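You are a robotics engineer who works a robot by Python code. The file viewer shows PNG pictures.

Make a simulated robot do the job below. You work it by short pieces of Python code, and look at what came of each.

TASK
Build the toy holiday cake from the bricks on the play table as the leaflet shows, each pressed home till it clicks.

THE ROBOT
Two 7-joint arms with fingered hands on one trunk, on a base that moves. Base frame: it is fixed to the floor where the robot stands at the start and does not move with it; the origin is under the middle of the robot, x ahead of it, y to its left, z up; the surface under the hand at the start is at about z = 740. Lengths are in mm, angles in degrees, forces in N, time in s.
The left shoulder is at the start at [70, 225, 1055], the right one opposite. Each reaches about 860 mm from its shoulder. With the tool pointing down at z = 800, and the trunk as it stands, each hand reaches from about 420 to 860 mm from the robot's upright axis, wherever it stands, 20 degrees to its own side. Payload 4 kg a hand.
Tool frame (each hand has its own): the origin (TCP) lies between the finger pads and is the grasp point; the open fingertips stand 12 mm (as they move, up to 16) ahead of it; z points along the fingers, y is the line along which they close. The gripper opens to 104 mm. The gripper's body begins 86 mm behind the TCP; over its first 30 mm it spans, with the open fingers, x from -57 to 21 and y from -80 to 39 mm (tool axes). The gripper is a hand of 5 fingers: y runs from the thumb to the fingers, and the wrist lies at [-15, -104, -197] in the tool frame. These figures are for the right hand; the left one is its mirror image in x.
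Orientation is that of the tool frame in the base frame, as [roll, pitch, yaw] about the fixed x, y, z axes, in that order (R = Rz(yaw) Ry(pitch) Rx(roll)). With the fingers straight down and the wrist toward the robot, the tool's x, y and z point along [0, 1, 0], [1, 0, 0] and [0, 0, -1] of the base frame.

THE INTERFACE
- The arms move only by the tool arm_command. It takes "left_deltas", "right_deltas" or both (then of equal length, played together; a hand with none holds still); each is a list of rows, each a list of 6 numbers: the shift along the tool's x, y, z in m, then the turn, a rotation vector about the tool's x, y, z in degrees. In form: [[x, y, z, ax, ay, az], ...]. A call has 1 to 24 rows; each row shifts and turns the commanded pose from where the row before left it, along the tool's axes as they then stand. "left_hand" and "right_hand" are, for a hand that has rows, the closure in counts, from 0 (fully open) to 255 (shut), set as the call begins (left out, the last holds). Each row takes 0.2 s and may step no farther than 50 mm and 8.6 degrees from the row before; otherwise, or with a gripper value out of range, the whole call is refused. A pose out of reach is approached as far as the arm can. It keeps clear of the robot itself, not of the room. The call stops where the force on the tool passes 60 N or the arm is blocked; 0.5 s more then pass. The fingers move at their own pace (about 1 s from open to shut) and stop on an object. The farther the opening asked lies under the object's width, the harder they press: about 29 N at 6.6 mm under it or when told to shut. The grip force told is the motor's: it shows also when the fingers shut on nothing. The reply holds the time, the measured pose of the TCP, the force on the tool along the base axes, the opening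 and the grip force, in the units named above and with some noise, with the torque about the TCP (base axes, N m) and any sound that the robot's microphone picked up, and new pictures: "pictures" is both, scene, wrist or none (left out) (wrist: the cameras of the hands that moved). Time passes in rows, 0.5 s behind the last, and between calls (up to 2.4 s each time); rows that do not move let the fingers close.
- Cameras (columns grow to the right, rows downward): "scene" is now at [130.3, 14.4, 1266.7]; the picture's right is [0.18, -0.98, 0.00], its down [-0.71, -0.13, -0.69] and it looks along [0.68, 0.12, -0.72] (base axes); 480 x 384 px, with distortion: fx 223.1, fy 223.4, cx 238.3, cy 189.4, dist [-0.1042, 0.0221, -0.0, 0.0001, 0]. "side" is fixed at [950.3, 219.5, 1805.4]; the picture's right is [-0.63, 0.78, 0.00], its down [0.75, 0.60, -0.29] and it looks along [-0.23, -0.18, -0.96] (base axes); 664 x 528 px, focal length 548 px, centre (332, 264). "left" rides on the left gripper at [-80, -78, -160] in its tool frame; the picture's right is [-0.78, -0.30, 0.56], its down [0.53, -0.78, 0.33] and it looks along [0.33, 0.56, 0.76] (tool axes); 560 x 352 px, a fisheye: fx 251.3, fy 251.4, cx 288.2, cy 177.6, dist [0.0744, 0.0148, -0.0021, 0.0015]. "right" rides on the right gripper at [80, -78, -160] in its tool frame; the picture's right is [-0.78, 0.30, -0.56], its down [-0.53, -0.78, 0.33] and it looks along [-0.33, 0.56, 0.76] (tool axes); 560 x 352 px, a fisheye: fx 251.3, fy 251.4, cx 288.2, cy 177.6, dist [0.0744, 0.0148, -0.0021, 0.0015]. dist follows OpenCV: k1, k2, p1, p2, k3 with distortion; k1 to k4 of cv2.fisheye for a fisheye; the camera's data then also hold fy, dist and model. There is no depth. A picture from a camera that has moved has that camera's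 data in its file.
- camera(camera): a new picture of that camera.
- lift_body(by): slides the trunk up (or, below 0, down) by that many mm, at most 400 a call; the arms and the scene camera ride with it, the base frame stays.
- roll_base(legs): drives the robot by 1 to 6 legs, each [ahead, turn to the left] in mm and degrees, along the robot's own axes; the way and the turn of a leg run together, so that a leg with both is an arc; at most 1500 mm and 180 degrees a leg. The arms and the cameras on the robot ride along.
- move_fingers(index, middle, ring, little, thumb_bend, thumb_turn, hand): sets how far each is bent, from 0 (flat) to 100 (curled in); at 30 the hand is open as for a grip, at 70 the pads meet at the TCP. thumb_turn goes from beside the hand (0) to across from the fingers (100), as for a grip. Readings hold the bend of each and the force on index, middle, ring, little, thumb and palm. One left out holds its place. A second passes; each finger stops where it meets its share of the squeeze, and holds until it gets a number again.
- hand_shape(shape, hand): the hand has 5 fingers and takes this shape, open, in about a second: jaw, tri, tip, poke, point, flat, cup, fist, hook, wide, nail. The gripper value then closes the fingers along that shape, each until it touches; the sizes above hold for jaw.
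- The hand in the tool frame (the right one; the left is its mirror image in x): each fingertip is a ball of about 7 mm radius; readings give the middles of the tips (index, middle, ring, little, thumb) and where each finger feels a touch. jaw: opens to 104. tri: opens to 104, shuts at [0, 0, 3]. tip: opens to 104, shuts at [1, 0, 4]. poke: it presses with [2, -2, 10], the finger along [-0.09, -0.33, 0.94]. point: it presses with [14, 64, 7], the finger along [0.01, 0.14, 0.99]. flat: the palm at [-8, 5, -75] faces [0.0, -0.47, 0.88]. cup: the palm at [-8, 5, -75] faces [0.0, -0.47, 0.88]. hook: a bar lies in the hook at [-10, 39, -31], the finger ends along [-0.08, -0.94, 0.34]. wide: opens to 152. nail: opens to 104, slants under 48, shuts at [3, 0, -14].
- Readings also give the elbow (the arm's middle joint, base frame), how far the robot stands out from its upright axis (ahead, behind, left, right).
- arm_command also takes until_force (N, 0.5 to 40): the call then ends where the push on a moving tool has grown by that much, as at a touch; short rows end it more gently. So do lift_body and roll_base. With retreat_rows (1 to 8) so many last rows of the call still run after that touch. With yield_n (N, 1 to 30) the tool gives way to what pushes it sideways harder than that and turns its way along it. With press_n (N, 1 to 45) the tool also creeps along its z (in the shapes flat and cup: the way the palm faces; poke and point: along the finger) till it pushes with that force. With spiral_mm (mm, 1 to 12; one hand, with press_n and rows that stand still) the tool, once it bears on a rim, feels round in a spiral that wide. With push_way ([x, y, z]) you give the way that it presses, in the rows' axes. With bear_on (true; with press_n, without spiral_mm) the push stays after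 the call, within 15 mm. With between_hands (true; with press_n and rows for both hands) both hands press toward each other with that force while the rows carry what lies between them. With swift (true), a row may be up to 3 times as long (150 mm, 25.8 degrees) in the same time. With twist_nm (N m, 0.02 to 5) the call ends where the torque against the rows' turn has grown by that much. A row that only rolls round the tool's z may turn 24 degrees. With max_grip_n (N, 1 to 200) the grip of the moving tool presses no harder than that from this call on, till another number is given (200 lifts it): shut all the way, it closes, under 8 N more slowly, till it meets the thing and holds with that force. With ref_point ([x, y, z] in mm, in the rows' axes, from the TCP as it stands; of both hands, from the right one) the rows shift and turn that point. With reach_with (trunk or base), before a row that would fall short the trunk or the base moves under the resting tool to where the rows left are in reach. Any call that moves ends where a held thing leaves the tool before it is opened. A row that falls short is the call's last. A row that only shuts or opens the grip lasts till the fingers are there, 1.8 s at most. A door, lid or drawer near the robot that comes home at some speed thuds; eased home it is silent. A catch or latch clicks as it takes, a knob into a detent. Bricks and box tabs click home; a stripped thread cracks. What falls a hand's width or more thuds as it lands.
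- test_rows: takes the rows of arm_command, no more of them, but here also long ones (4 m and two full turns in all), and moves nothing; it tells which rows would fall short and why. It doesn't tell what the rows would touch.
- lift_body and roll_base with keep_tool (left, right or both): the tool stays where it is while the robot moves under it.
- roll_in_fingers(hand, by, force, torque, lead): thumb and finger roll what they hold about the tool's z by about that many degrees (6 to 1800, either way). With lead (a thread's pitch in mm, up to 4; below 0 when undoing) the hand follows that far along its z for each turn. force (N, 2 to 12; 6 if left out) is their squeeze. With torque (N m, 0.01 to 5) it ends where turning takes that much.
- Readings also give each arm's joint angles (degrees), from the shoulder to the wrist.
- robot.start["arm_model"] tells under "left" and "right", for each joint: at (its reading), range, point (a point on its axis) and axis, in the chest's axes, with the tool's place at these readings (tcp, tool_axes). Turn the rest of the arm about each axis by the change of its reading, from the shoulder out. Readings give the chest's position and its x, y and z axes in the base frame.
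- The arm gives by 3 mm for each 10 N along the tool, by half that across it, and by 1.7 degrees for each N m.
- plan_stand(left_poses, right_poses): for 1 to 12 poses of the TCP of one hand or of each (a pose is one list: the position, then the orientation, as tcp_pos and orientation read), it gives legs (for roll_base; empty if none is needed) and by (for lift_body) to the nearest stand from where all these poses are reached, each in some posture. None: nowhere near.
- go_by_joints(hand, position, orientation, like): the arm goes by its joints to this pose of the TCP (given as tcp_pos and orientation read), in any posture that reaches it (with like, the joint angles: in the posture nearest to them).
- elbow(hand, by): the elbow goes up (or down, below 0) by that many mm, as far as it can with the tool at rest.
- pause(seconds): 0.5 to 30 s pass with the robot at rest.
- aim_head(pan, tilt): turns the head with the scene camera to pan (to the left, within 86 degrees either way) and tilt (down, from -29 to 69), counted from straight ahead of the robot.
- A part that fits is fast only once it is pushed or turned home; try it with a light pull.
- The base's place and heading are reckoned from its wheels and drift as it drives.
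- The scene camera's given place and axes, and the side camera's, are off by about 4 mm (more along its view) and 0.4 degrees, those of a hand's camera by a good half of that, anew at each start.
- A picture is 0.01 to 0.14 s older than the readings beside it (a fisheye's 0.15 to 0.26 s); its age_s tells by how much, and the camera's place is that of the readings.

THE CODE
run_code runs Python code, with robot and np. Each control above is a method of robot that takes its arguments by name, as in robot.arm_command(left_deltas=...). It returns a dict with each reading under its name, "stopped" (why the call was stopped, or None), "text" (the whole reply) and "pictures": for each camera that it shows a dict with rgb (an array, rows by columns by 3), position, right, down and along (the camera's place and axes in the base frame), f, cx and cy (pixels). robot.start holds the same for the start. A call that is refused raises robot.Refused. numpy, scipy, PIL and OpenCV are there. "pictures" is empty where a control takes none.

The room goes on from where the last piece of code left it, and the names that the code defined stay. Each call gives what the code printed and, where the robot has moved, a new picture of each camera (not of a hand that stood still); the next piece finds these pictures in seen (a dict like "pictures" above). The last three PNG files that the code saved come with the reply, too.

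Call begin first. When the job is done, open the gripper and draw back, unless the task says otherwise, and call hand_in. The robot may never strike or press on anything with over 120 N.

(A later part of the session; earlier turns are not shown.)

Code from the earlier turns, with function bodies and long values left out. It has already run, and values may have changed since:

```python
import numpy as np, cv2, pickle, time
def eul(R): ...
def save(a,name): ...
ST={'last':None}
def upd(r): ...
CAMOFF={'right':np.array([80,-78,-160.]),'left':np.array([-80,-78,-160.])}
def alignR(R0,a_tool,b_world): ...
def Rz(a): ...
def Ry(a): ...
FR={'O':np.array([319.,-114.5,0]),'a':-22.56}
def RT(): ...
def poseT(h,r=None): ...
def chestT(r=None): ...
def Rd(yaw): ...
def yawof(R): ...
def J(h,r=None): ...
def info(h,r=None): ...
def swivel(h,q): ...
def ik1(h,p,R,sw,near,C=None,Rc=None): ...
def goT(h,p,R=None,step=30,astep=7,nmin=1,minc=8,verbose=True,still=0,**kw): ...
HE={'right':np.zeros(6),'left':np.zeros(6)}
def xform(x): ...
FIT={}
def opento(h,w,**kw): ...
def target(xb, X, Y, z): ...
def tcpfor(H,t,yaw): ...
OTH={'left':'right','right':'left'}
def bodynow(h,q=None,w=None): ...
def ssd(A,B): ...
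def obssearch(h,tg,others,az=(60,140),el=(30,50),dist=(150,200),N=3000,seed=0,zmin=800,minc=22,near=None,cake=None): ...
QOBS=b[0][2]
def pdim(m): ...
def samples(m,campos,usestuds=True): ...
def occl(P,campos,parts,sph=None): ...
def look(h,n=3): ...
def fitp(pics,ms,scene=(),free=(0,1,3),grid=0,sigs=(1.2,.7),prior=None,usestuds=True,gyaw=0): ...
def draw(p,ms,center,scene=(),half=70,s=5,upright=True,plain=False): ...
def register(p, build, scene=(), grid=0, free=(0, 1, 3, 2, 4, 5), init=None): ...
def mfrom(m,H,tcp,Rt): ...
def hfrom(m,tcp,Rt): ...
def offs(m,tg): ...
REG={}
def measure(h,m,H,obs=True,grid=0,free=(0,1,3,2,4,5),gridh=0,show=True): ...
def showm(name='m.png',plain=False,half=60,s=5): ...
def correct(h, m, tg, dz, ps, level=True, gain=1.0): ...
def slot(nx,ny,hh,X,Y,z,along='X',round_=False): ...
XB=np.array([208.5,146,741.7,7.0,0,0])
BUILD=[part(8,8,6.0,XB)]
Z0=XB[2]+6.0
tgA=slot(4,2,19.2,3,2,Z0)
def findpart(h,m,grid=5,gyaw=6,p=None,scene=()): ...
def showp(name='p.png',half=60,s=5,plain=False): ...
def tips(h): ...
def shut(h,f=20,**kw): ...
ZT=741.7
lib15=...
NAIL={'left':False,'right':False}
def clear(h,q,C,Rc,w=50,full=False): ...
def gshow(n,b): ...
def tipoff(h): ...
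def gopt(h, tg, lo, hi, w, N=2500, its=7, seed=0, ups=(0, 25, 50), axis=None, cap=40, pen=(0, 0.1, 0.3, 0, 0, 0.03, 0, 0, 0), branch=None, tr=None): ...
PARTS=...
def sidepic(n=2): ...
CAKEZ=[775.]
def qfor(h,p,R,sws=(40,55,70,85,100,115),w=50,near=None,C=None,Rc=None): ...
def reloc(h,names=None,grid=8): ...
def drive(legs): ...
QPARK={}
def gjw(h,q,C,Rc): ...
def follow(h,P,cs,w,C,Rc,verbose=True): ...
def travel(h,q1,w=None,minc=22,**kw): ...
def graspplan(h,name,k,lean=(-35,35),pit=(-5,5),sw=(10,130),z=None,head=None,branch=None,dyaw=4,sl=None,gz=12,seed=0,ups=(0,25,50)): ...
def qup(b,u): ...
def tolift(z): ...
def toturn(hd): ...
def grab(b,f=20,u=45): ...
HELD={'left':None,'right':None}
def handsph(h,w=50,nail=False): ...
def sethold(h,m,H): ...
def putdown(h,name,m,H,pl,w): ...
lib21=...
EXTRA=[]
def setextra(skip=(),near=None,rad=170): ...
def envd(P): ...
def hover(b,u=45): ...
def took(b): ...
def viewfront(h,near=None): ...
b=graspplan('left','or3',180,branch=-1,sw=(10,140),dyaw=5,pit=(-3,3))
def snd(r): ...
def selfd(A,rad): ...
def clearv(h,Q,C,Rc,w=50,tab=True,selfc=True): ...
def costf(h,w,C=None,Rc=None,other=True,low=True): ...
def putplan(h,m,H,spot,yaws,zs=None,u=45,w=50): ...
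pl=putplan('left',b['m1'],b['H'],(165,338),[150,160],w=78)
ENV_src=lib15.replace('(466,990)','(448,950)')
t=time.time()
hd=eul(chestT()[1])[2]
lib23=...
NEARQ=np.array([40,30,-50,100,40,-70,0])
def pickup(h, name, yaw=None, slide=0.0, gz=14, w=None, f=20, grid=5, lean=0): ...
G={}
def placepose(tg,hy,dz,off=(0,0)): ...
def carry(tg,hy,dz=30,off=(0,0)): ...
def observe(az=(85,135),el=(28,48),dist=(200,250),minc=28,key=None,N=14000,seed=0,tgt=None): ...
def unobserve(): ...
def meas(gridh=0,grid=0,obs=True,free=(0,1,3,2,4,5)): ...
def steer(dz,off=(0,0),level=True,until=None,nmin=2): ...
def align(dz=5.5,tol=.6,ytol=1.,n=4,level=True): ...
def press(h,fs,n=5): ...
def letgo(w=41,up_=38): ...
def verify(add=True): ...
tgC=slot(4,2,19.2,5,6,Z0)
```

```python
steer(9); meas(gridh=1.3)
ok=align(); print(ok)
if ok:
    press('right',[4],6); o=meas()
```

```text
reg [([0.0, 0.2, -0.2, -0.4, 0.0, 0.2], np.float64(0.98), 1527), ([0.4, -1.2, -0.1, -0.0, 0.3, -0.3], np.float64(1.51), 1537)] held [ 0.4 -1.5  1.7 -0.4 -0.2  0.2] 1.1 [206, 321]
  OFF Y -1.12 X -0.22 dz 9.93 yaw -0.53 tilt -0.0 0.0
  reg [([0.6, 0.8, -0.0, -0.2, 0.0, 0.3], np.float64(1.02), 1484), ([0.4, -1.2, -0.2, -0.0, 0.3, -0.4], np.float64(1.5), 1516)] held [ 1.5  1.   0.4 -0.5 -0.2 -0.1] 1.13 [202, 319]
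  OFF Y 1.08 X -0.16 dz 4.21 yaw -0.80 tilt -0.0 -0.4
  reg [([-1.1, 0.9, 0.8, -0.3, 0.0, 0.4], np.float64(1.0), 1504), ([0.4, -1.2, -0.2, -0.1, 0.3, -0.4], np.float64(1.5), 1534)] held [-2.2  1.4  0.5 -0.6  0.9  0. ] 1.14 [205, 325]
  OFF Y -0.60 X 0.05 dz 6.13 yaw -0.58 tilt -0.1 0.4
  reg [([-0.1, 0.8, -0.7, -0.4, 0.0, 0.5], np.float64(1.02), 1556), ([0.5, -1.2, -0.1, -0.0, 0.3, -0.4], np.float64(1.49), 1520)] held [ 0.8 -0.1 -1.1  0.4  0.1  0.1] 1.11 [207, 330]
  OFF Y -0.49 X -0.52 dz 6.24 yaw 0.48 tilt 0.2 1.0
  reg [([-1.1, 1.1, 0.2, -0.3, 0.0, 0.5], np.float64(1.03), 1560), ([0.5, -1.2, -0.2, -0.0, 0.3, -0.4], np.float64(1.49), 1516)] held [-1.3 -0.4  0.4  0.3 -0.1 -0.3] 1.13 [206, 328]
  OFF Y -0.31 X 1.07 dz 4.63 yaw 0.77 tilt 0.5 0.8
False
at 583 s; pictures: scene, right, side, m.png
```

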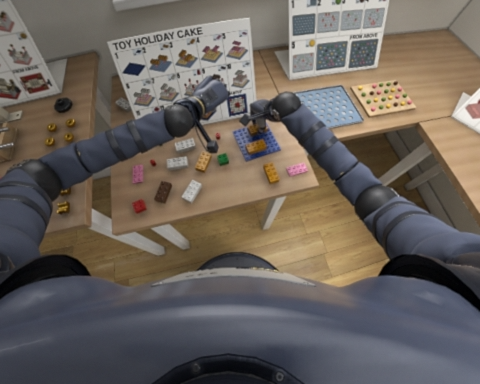

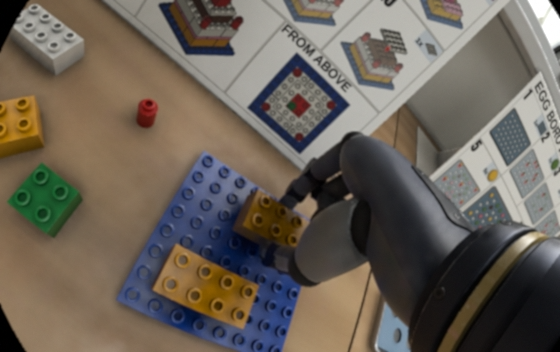

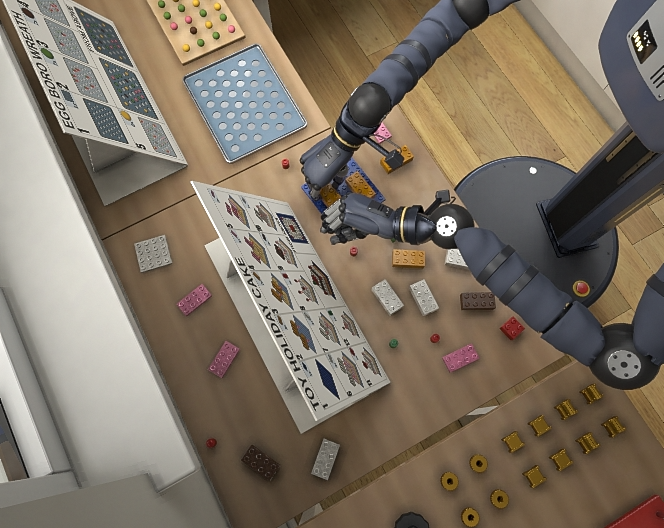

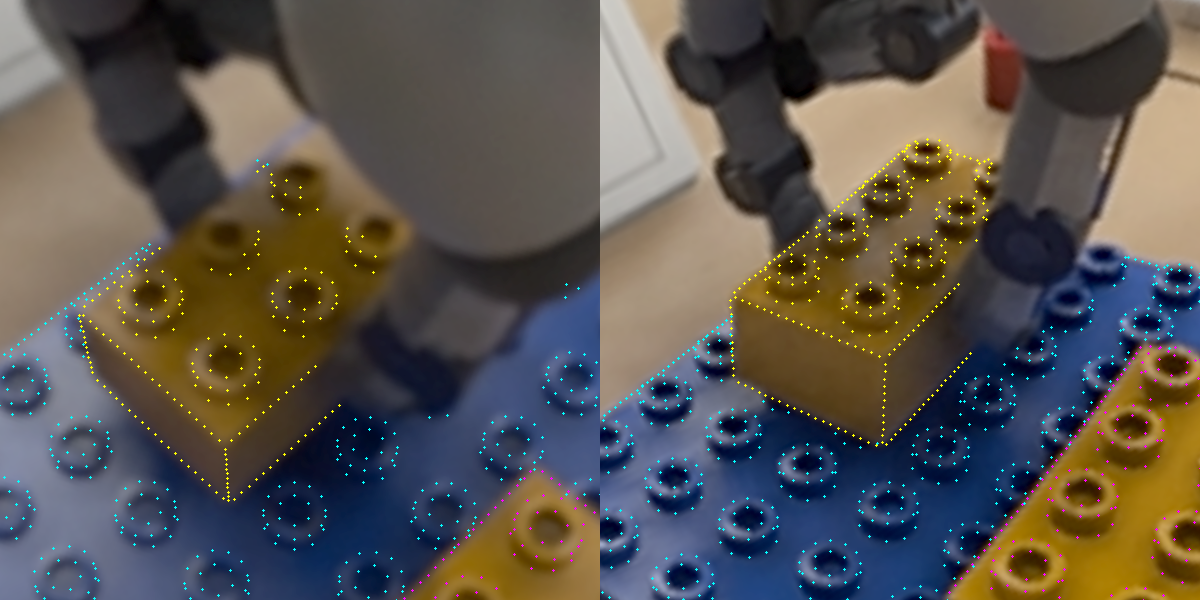

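```python
press('right',[4],7); o=meas()
if np.hypot(o[0],o[1])<.8 and abs(o[3])<1.2:
    ck=press('right',[12,20,24,28]); o=meas(gridh=1.3)
    if ck and o[2]<.8: letgo(); verify()
```

```text
press 4 z 768.1 F [-0.9 -0.5  3.1] w 23.6 None []
  reg [([-1.6, 1.2, -0.8, -0.4, 0.0, 0.6], np.float64(1.02), 1505), ([0.5, -1.1, -0.2, -0.1, 0.3, -0.4], np.float64(1.51), 1516)] held [-0.   0.5 -1.1 -0.5 -0.9  0.2] 1.13 [212, 329]
  OFF Y -0.30 X 1.38 dz 4.26 yaw 0.36 tilt 0.2 -0.1
at 585 s; pictures: scene, side, m.png
```

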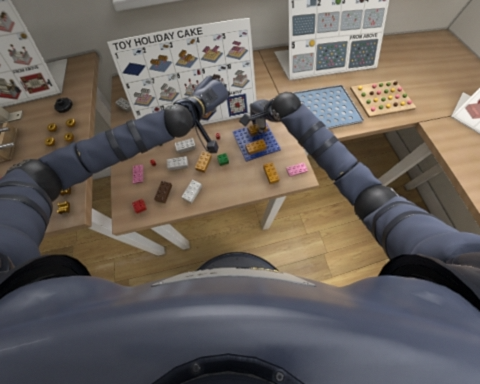

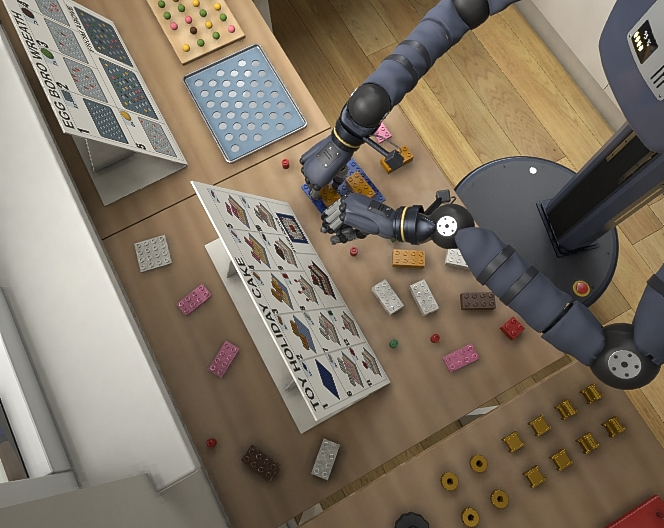

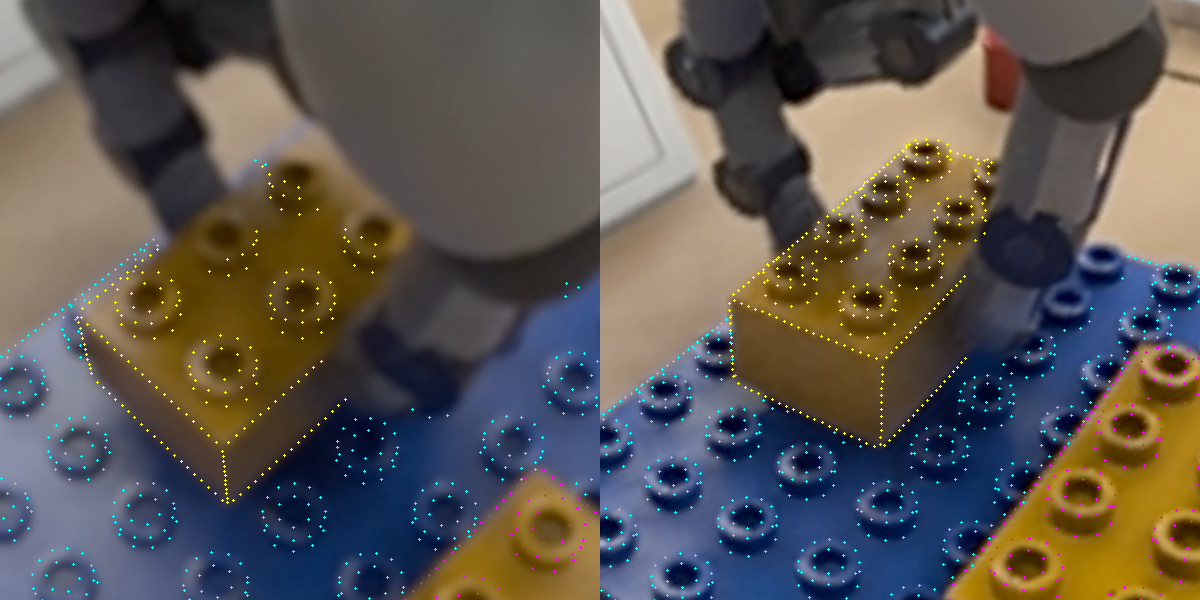

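```python
lib24 = r'''
def nudge(f=3,gain=1.,n=3):
    h=G['h']; o=G['o']; p,R=poseT(h); d=R.T@(Rz(XB[3])@np.array([-o[0],-o[1],0]))*gain; rv=R.T@np.array([0,0,-o[3]])*(abs(o[3])>.5)
    c=R.T@(G['mm']['x'][:3]-G['ps'][0]['tcp']); d=d-np.cross(np.radians(rv),c)
    rows=[[float(x) for x in np.r_[d/n/1000,rv/n]]]*n+[[0.]*6]*2
    r=upd(robot.arm_command(**{h+'_deltas':rows},press_n=f)); print('   nudge F',np.round(RT().T@np.array(r[h+'_wrist_force']),1),snd(r),r['stopped'])
def seat(f=3.5,tol=.55,ytol=.9,n=5):
    h=G['h']; press(h,[f],7); o=meas()
    for i in range(n):
        if np.hypot(o[0],o[1])<tol and abs(o[3])<ytol and o[2]<4.6: return True
        if np.hypot(o[0],o[1])>3.5 or o[2]>5.5: return False
        nudge(f); o=meas()
    return np.hypot(o[0],o[1])<tol and abs(o[3])<ytol
def home(fs=(12,20,24,28),w=41):
    ck=press(G['h'],fs); o=meas(gridh=1.3)
    if ck and o[2]<.9 and np.hypot(o[0],o[1])<1: letgo(w); verify(); return True
    print('NOT HOME',ck); return False
'''
open('lib24.py','w').write(lib24); exec(lib24)
nudge(); 
if seat(): home()
```

```text
nudge F [-0.2 -1.5  2.6] [] None
   press 3.5 z 768.0 F [-0.3 -1.1  3.5] w 23.6 None []
  reg [([0.4, 1.2, -0.6, -0.1, 0.1, 0.6], np.float64(1.01), 1503), ([1.0, -0.7, -0.2, 0.2, 0.3, -0.4], np.float64(1.49), 1514)] held [ 1.  -3.1  0.   0.8  0.2  0.2] 1.1 [201, 312]
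  OFF Y -0.32 X 0.92 dz 4.02 yaw 0.83 tilt -0.1 0.0
   nudge F [-1.4 -0.1  4.9] [] None
  reg [([1.0, 0.2, -0.6, 0.6, 0.1, 0.6], np.float64(1.03), 1491), ([1.2, -1.2, -0.2, 0.8, 0.3, -0.4], np.float64(1.49), 1522)] held [ 1.   1.1  0.5  0.3 -0.5 -0. ] 1.12 [201, 319]
  OFF Y -0.32 X 0.14 dz 3.44 yaw -0.54 tilt -0.2 -0.5
   press 12 z 766.1 F [-2.1 -1.2  8.7] w 24.3 None []
   press 20 z 762.9 F [-3.4 -2.  15.8] w 25.6 None []
   press 24 z 762.5 F [-3.8 -2.5 22. ] w 26.1 None []
   press 28 z 762.1 F [-4.4 -3.3 26.8] w 25.8 None []
  reg [([-0.0, 0.4, 0.6, 0.7, 0.1, 0.6], np.float64(1.02), 1465), ([-0.3, -0.0, -1.1, 0.8, 0.3, -0.3], np.float64(1.5), 1547)] held [-2.2 -0.1  3.9  0.  -2.7 -0.2] 1.05 [172, 298]
  OFF Y 0.02 X 0.41 dz 1.22 yaw -0.56 tilt 0.2 -3.1
NOT HOME False
at 597 s; pictures: scene, right, side, m.png
```

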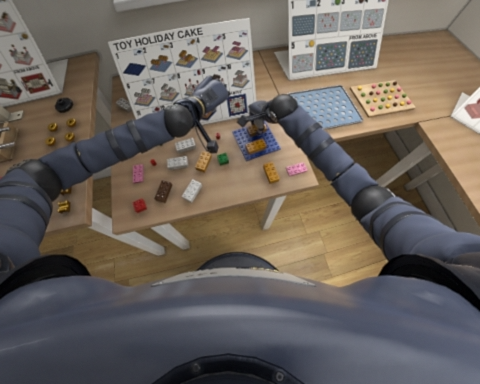

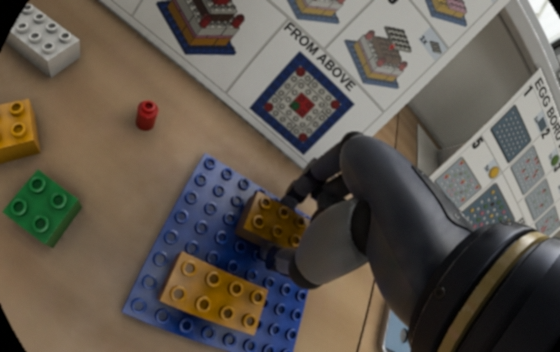

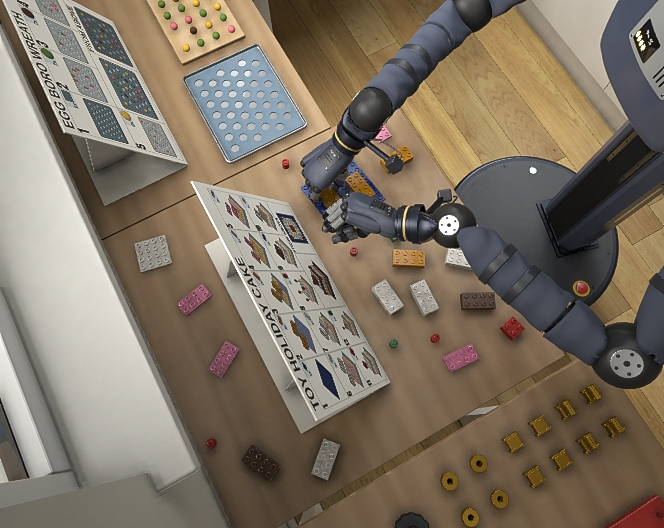

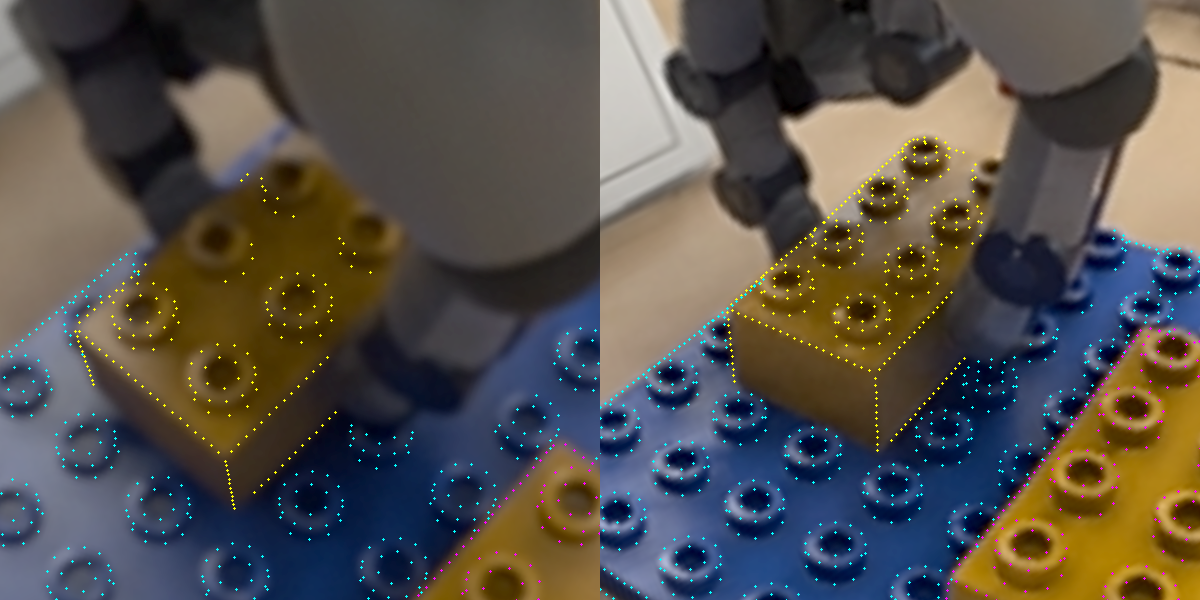

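```python
letgo(); o=verify(add=False)
def corners(m,tg):
    R,t=xform(m['x']); d=pdim(m); P=np.array([[a*d[0]/2,b*d[1]/2,0] for a in (-1,1) for b in (-1,1)])@R.T+t
    L=(P-np.r_[XB[:2],0])@Rz(XB[3]); return [('X%.0f Y%.0f'%(4-l[1]/16,4+l[0]/16),round(l[2]-tg['x'][2],1)) for l in L]
print(corners(G['mm'],G['tg']))
```

```text
open F [ 0.4 -0.6 -0.5] []
r T [243.  139.  803.8] yaw 6.3 tilt [-1.   0.2] F [ 0.4 -0.2  0.2] w 42.3 gf 0.0 q [ 36  16 -42  86  22 -67  20] clr 54 leaf 56 stop None []
  FINAL Y -0.12 X -0.01 dz 1.66 yaw 0.06 tilt -0.1 2.7 s 1.2 reg [[-1.1, 0.4, 0.2, 0.9, 0.1, 0.7], [-0.1, -2.1, -0.4, 1.0, 0.2, -0.4]]
[('X7 Y7', np.float64(3.2)), ('X7 Y5', np.float64(3.1)), ('X3 Y7', np.float64(0.2)), ('X3 Y5', np.float64(0.1))]
at 603 s; pictures: scene, right, side, m.png
```

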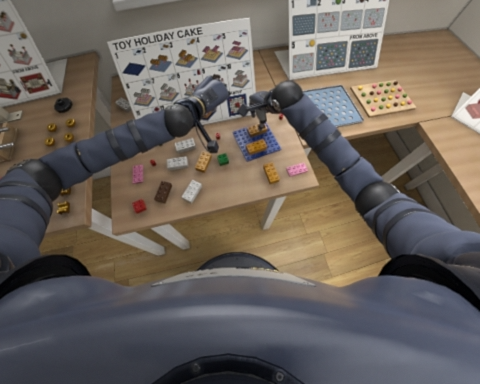

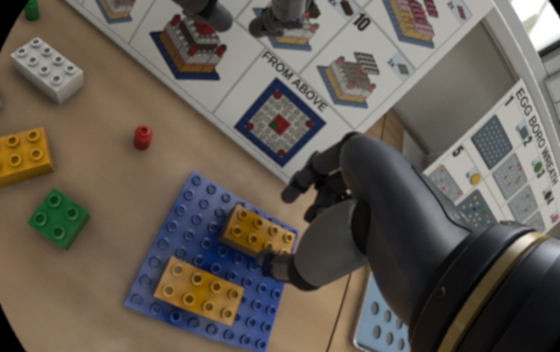

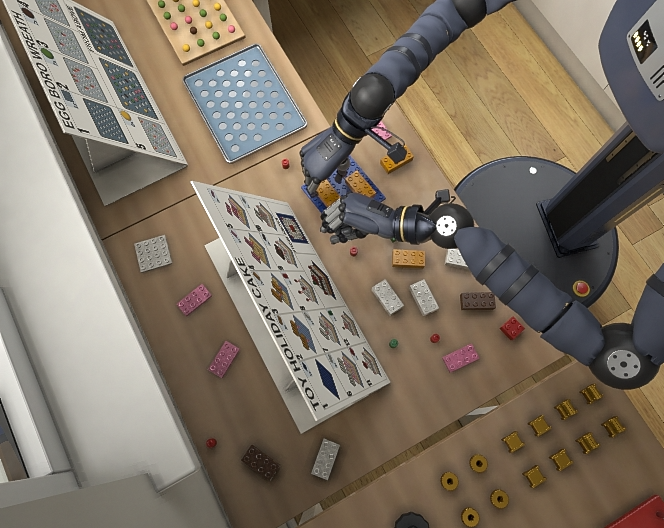

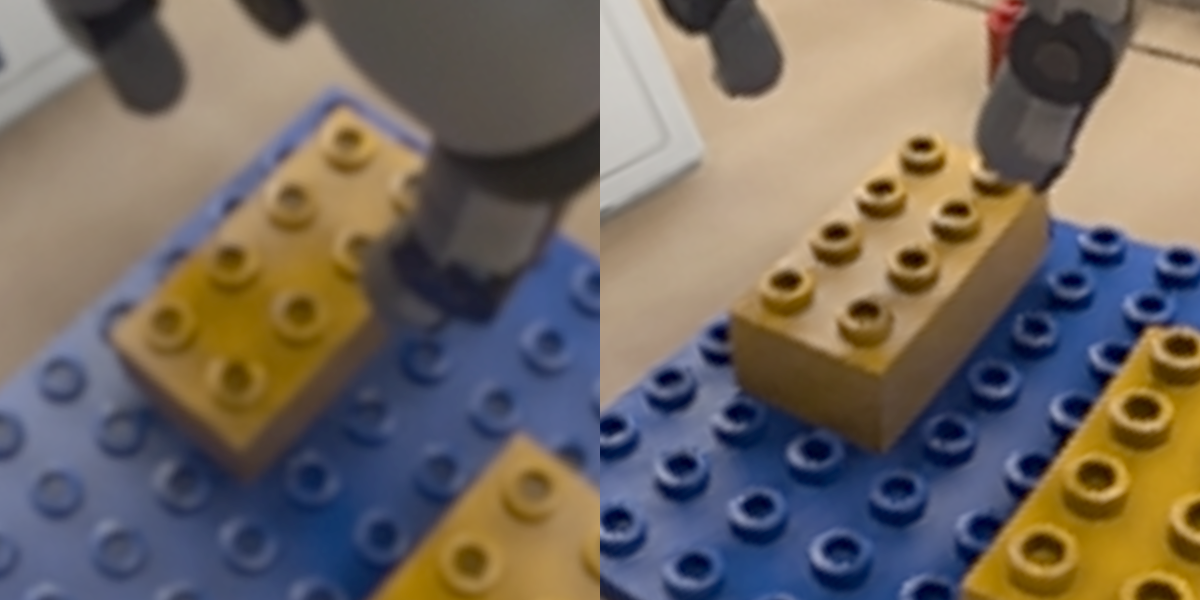

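```python
lib25 = r'''
def b2w(h,P):
    R,t=REG[h]; return R@np.array(P,float)+t
def poke(h,X,Y,ztop,hy,fs=(10,18,24,30),up_=22,first=True):
    # press with the shut pinch at stud coordinates X,Y; ztop: height of the stud tops there
    if ST['last'][h+'_grip_width']>4: upd(robot.arm_command(**{h+'_deltas':[[0.]*6],h+'_hand':255},max_grip_n=12))
    R=Rd(hy+eul(REG[h][0])[2]); tp=tips(h).mean(0); c=b2w(h,target(XB,X,Y,ztop+7))-R@tp
    EXTRA.clear(); goT(h,c+[0,0,9],R,step=10,verbose=False); goT(h,c+[0,0,4],R,step=3,verbose=False,minc=None)
    press(h,[3],7); ck=press(h,fs); print('   tips',tips(h).tolist())
    if ck: press(h,[fs[min(2,len(fs)-1)]],3)
    goT(h,poseT(h)[0]+[0,0,up_],step=6,verbose=False,minc=None); return ck
'''
open('lib25.py','w').write(lib25); exec(lib25)
REG['right']=G['ps'][0]['reg']
ck=poke('right',6,6,Z0+19.2+4.1+2,7,up_=30); o=verify(add=False); print(corners(G['mm'],G['tg']))
```

```text
press 3 z 784.4 F [-0.3  0.1  2.4] w 0.2 None []
   press 10 z 784.3 F [-1.8 -0.2  8.4] w 0.2 None []
   press 18 z 780.6 F [-1.8 -1.6 14.2] w 0.2 None []
   press 24 z 782.1 F [-3.  -1.5 22.1] w 0.2 None []
   press 30 z 779.5 F [-1.1 -1.4 27.4] w 0.2 None []
   tips [[4.2, 0.0, 2.9], [-1.8, -7.0, 2.6]]
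  FINAL Y -0.09 X -0.19 dz 0.47 yaw 0.21 tilt 1.1 -0.1 s 1.2 reg [[-0.2, 0.7, -0.3, 0.9, 0.1, 0.7], [-0.1, -2.1, -0.3, 1.1, 0.3, -0.4]]
[('X7 Y7', np.float64(0.1)), ('X7 Y5', np.float64(0.7)), ('X3 Y7', np.float64(0.2)), ('X3 Y5', np.float64(0.8))]
at 616 s; pictures: scene, right, side, m.png
```

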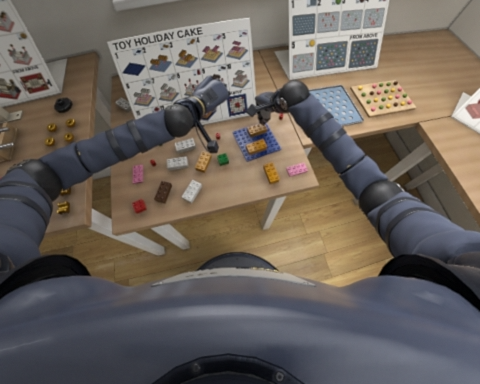

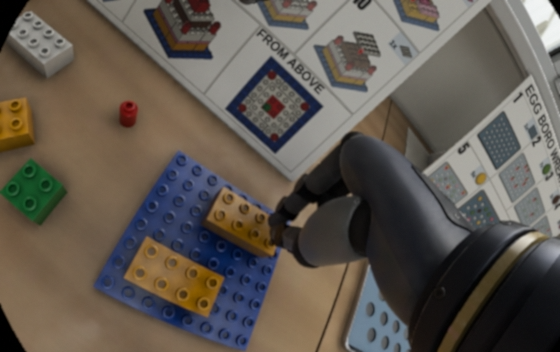

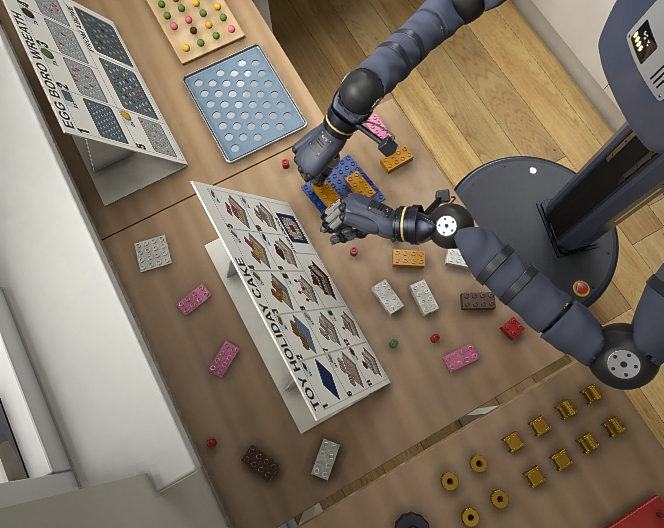

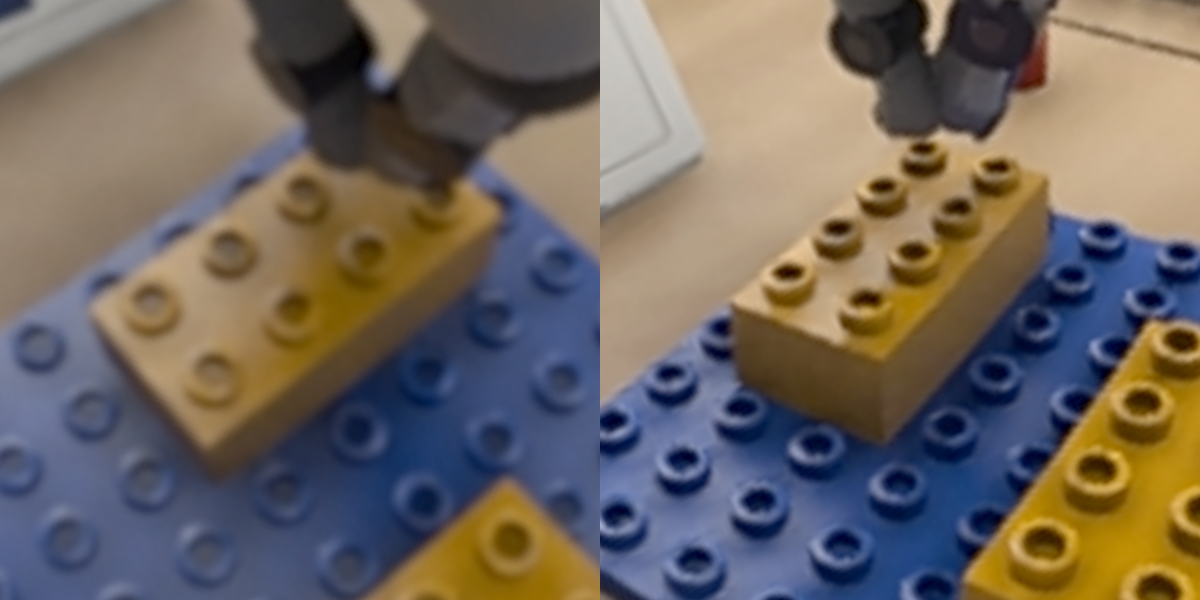

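```python
lib25 = r'''
def b2w(h,P):
    R,t=REG[h]; return R@np.array(P,float)+t
def shape(h,s):
    if ST['last'][h+'_shape']!=s: upd(robot.hand_shape(shape=s,hand=h))
    NAIL[h]={'nail':True,'point':'point'}.get(s,False)
def Rpoke(h,hy):
    return alignR(Rd(hy),np.array([-.09 if h=='right' else .09,-.33,.94]),np.array([0,0,-1.]))
def pokeover(h,X,Y,zface,hy,u=30):
    R=Rpoke(h,hy); c=b2w(h,target(XB,X,Y,zface+7.2))-R@tips(h)[0]
    EXTRA.clear(); goT(h,c+[0,0,u],R,step=12,verbose=False); return c,R
def poke(h,X,Y,zface,hy,fs=(10,18,24,30),up_=16,extra=True):
    c,R=pokeover(h,X,Y,zface,hy,12); goT(h,c+[0,0,6],R,step=3,verbose=False,minc=None)
    press(h,[3],8); ck=press(h,fs); print('   tip',tips(h)[0].tolist(),'at',np.round((poseT(h)[0]+poseT(h)[1]@tips(h)[0]-b2w(h,target(XB,X,Y,zface)))@Rz(XB[3]),1))
    if ck and extra: press(h,[fs[min(2,len(fs)-1)]],3)
    goT(h,poseT(h)[0]+[0,0,up_],step=6,verbose=False,minc=None); return ck
'''
open('lib25.py','w').write(lib25); exec(lib25)
goT('right',poseT('right')[0]+[-15,-10,20]); shape('right','poke'); print(ST['last']['right_fingertips'])
pokeover('right',5,6,Z0+19.2,7,25); info('right'); print(ssd(bodynow('right'),bodynow('left')))
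o=verify(add=False); REG['right']=G['ps'][0]['reg']
ck=poke('right',5,6,Z0+19.2,7,up_=30); o=verify(add=False); print(corners(G['mm'],G['tg']))
```

```text
r T [230.6 109.5 807.8] yaw 8.2 tilt [ 0.1 -0.4] F [-0.3  0.2  0.2] w 0.2 gf 12.0 q [ 35  21 -40  89  27 -68  16] clr 81 leaf 56 stop None []
[[2.4, 4.5, 4.8], [-8.7, -3.0, -41.1], [-25.2, -6.4, -50.9], [-39.0, -8.3, -56.8], [12.3, 1.9, -38.7]]
r T [236.3 130.5 804.8] yaw 6.0 tilt [-19.6   5.3] F [-0.7 -0.2  0.2] w 0.2 gf 0.0 q [ 23  22 -36  95  18 -45  21] clr 81 leaf 58 stop None []
78.57332341714367
  FINAL Y 0.05 X -0.07 dz 0.44 yaw 0.28 tilt 1.1 -0.1 s 1.3 reg [[-1.5, 0.1, 0.4, 1.1, 0.1, 0.6], [-0.1, -2.0, -0.2, 1.1, 0.3, -0.4]]
   press 3 z 774.3 F [ 0.2 -0.   0.5] w 0.2 None []
   press 10 z 773.4 F [-0.5 -0.9  7.6] w 0.2 None []
   press 18 z 774.8 F [-3.2 -1.4 15.7] w 0.2 None []
   press 24 z 774.7 F [-3.7 -2.4 22.4] w 0.2 None []
   press 30 z 775.0 F [-5.4 -2.7 28.6] w 0.2 None []
   tip [1.7, 0.5, 2.3] at [ 1.1 -0.4  6. ]
  FINAL Y 0.14 X -0.07 dz 0.46 yaw 0.26 tilt 0.7 0.2 s 1.25 reg [[-1.0, 1.5, 0.6, 1.2, 0.0, 0.6], [-0.2, -1.3, -0.3, 1.3, 0.2, -0.4]]
[('X7 Y7', np.float64(0.4)), ('X7 Y5', np.float64(0.8)), ('X3 Y7', np.float64(0.2)), ('X3 Y5', np.float64(0.5))]
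at 632 s; pictures: scene, right, side, m.png
```

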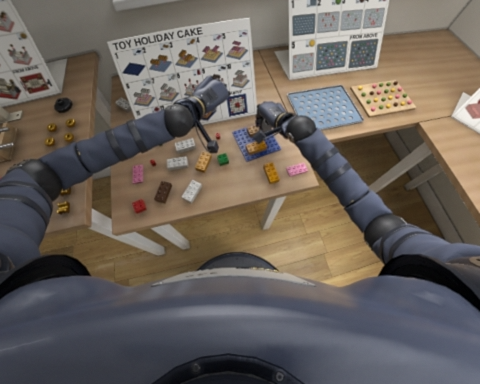

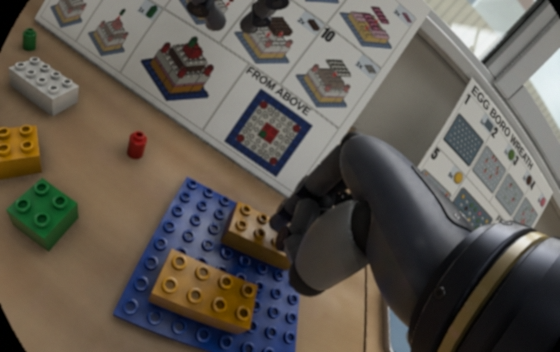

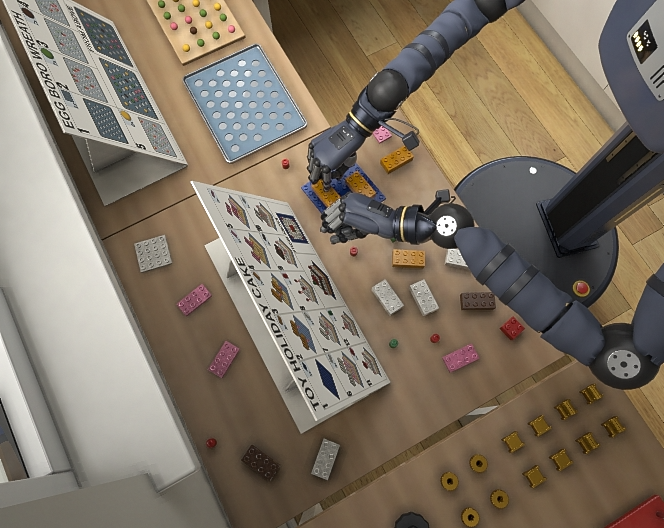

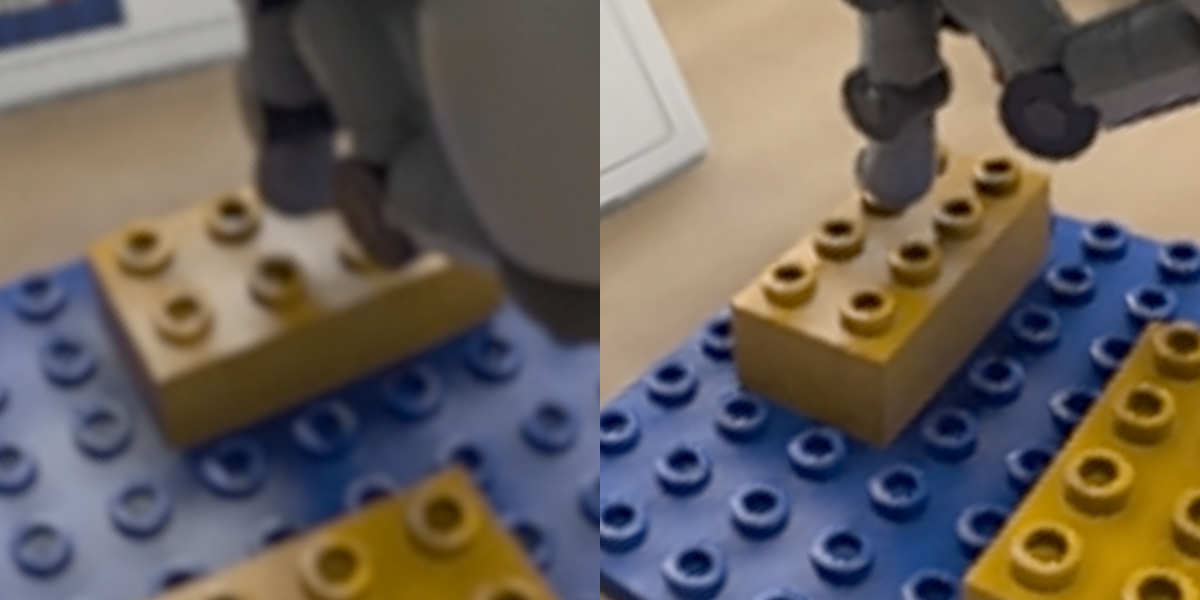

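```python
SOUNDS=[]
def upd(r):
    ST['last']=r
    for l in r['text'].split('\n'):
        if l.startswith('heard'): SOUNDS.append((r.get('clock'),l)); print('   >>>',l,'at',r.get('clock'))
    return r
goT('right',poseT('right')[0]+[-30,-60,60])
def both(ps):
    for tg in (tgA,tgC):
        m=fitp(ps,tg,[BUILD[0],tgA,tgC],free=(0,1,3,2,4,5),prior={4:3,5:3}); print(np.round(offs(m,tg),2),[float(c[1]) for c in corners(m,tg)],FIT['s'])
pl=register(look('left',6),BUILD[:1],[tgA,tgC],init=REG['left']); pr=register(look('right',6),BUILD[:1],[tgA,tgC],init=REG['right'],grid=2.5)
both([pl]); both([pl,pr])
save(draw(pl,[],np.r_[XB[:2],Z0+8],half=62,s=10,plain=True),'a.png')
```

```text
r T [211.   71.1 844.1] yaw 5.9 tilt [-19.1   5.4] F [-0.   0.1  0. ] w 0.2 gf 0.1 q [ 23  32 -32 103  29 -48  19] clr 128 leaf 58 stop None []
[ 0.31 -0.95 -0.63 -0.05 -0.34  0.52] [-0.2, -0.4, -0.8, -1.0] 1.73
[ 0.5  -0.51 -0.16  0.14  0.97  0.04] [-0.4, 0.1, -0.4, 0.1] 1.47
[ 0.02 -0.14  0.09 -0.03 -0.17  0.27] [0.3, 0.2, -0.0, -0.1] 1.5
[ 0.1   0.29  0.46  0.28  0.89 -0.13] [0.1, 0.6, 0.3, 0.8] 1.36
at 634 s; pictures: scene, right, side, a.png
```

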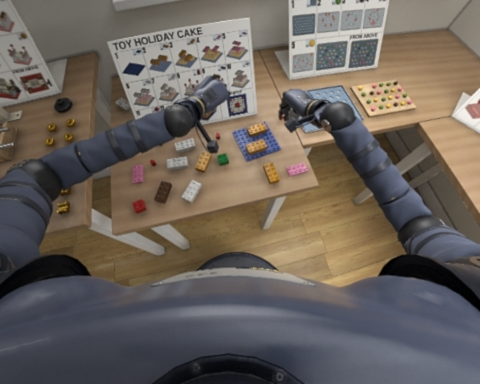

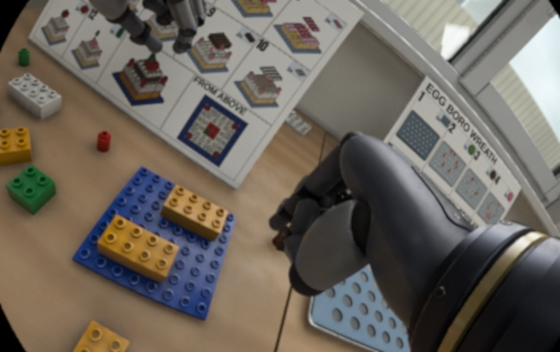

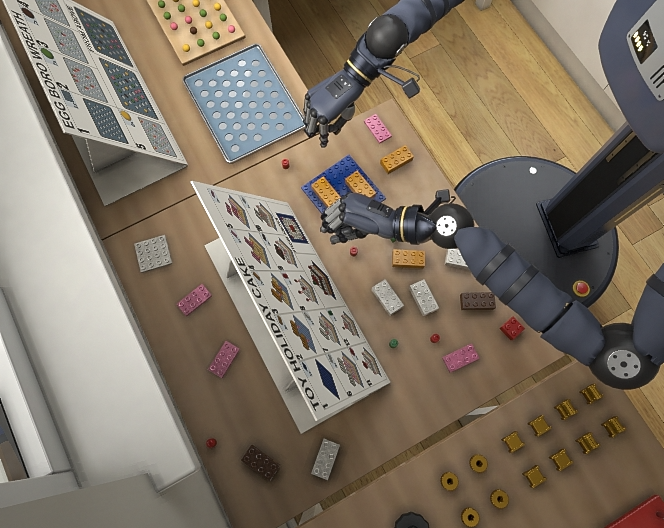

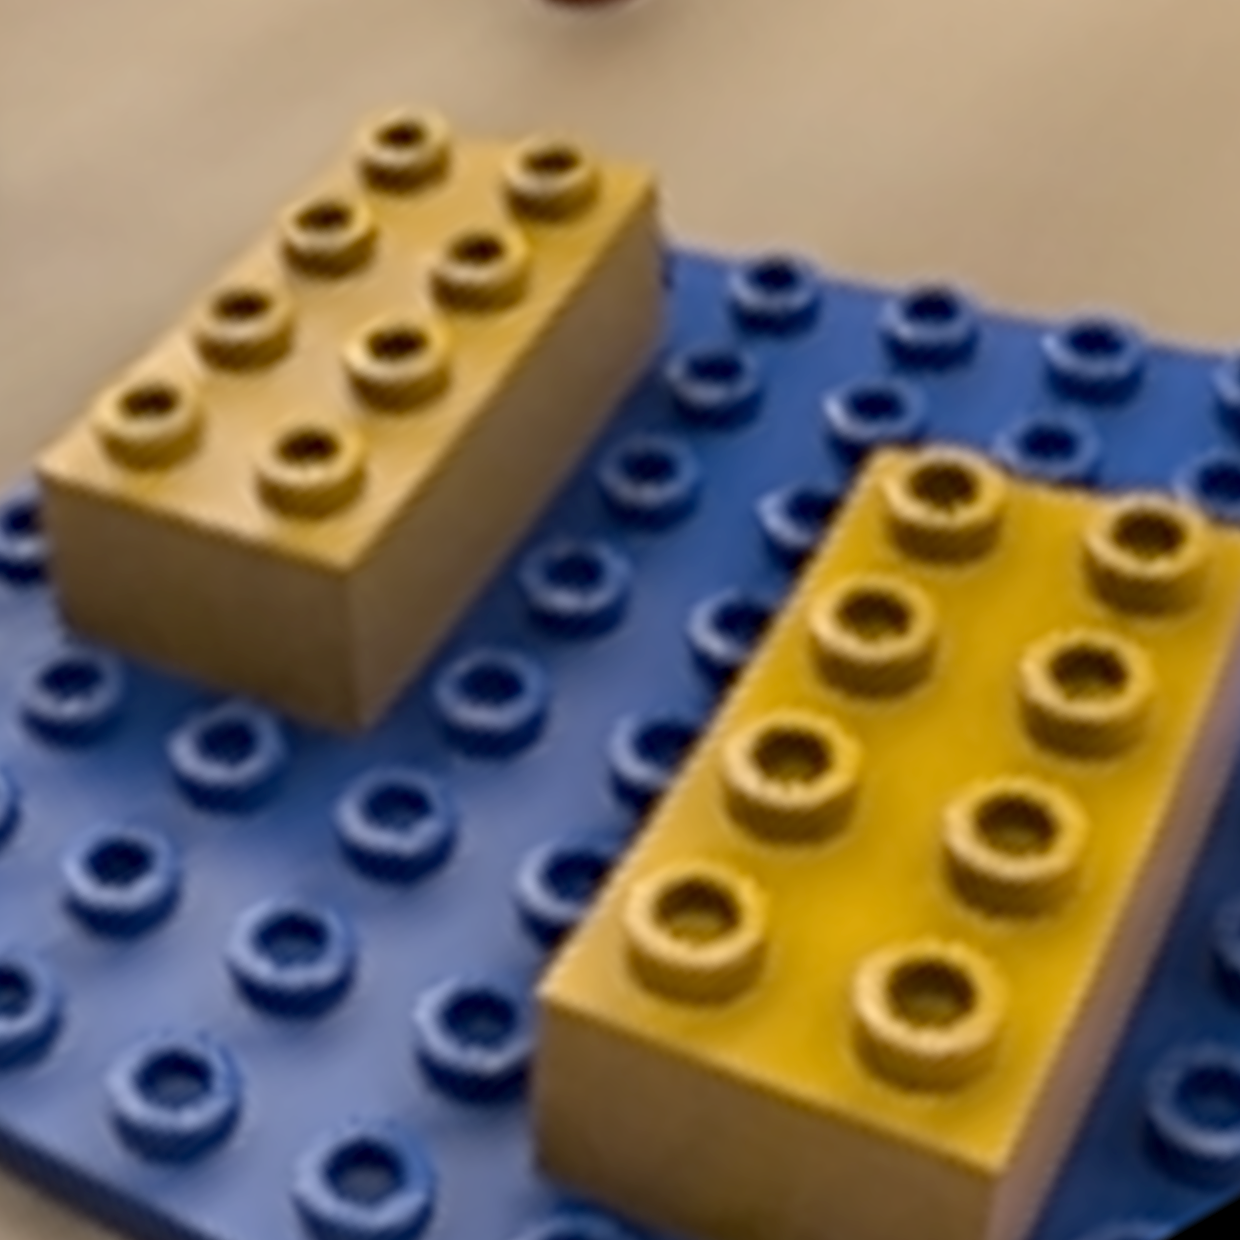

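```python
lib26 = r'''
def press(h,fs,n=5,comp=.22):
    d=np.zeros(3); n0=len(SOUNDS); fp=None
    for f in fs:
        R=poseT(h)[1]; dl=R.T@d/1000/2
        rows=[[float(x) for x in dl]+[0.]*3]*2+[[0.]*6]*(n-2)
        r=upd(robot.arm_command(**{h+'_deltas':rows},press_n=f)); F=RT().T@np.array(r.get(h+'_mean force',r[h+'_wrist_force']))
        print('   press',f,'z %.1f'%poseT(h)[0][2],'F',np.round(F,1),'w',r[h+'_grip_width'],r['stopped'] or '')
        if any('click' in s[1] for s in SOUNDS[n0:]): return True
        if r['stopped']: break
        d=np.r_[F[:2],0]*comp*(1.5 if f>6 else 0)
    return False
'''
open('lib26.py','w').write(lib26); exec(lib26)
REG['right']=pr['reg']
pokeover('right',5.5,5.5,Z0+19.2+3.6,7,40); o=verify(add=False); REG['right']=G['ps'][0]['reg']
ck=poke('right',5.5,5.5,Z0+19.2+3.6,7,fs=(10,18,24,30,36),up_=30); o=verify(add=False); print(corners(G['mm'],G['tg']))
```

```text
FINAL Y -0.06 X -0.20 dz 0.52 yaw -0.03 tilt 1.0 0.1 s 1.35 reg [[-2.7, -0.1, 0.9, 1.3, -0.0, 0.5], [-0.1, -1.3, -0.3, 1.2, 0.3, -0.4]]
   press 3 z 779.1 F [ 0.1 -0.3  0.4] w 0.2 
   press 10 z 778.9 F [-0.9 -0.8  8. ] w 0.2 
   >>> heard: click at 643.0
   press 18 z 778.6 F [-2.  -2.5 16.4] w 0.2 
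   tip [2.1, 0.3, 3.0] at [0.9 0.5 4.9]
   press 24 z 778.5 F [-3.3 -2.5 21.1] w 0.2 
  FINAL Y 0.18 X -0.09 dz 0.02 yaw 0.09 tilt -0.5 -0.1 s 1.28 reg [[-1.3, 0.8, -0.7, 1.2, -0.0, 0.5], [0.1, -1.4, -0.3, 1.3, 0.3, -0.4]]
[('X7 Y7', np.float64(0.1)), ('X7 Y5', np.float64(-0.2)), ('X3 Y7', np.float64(0.2)), ('X3 Y5', np.float64(-0.1))]
at 646 s; pictures: scene, right, side, m.png
```

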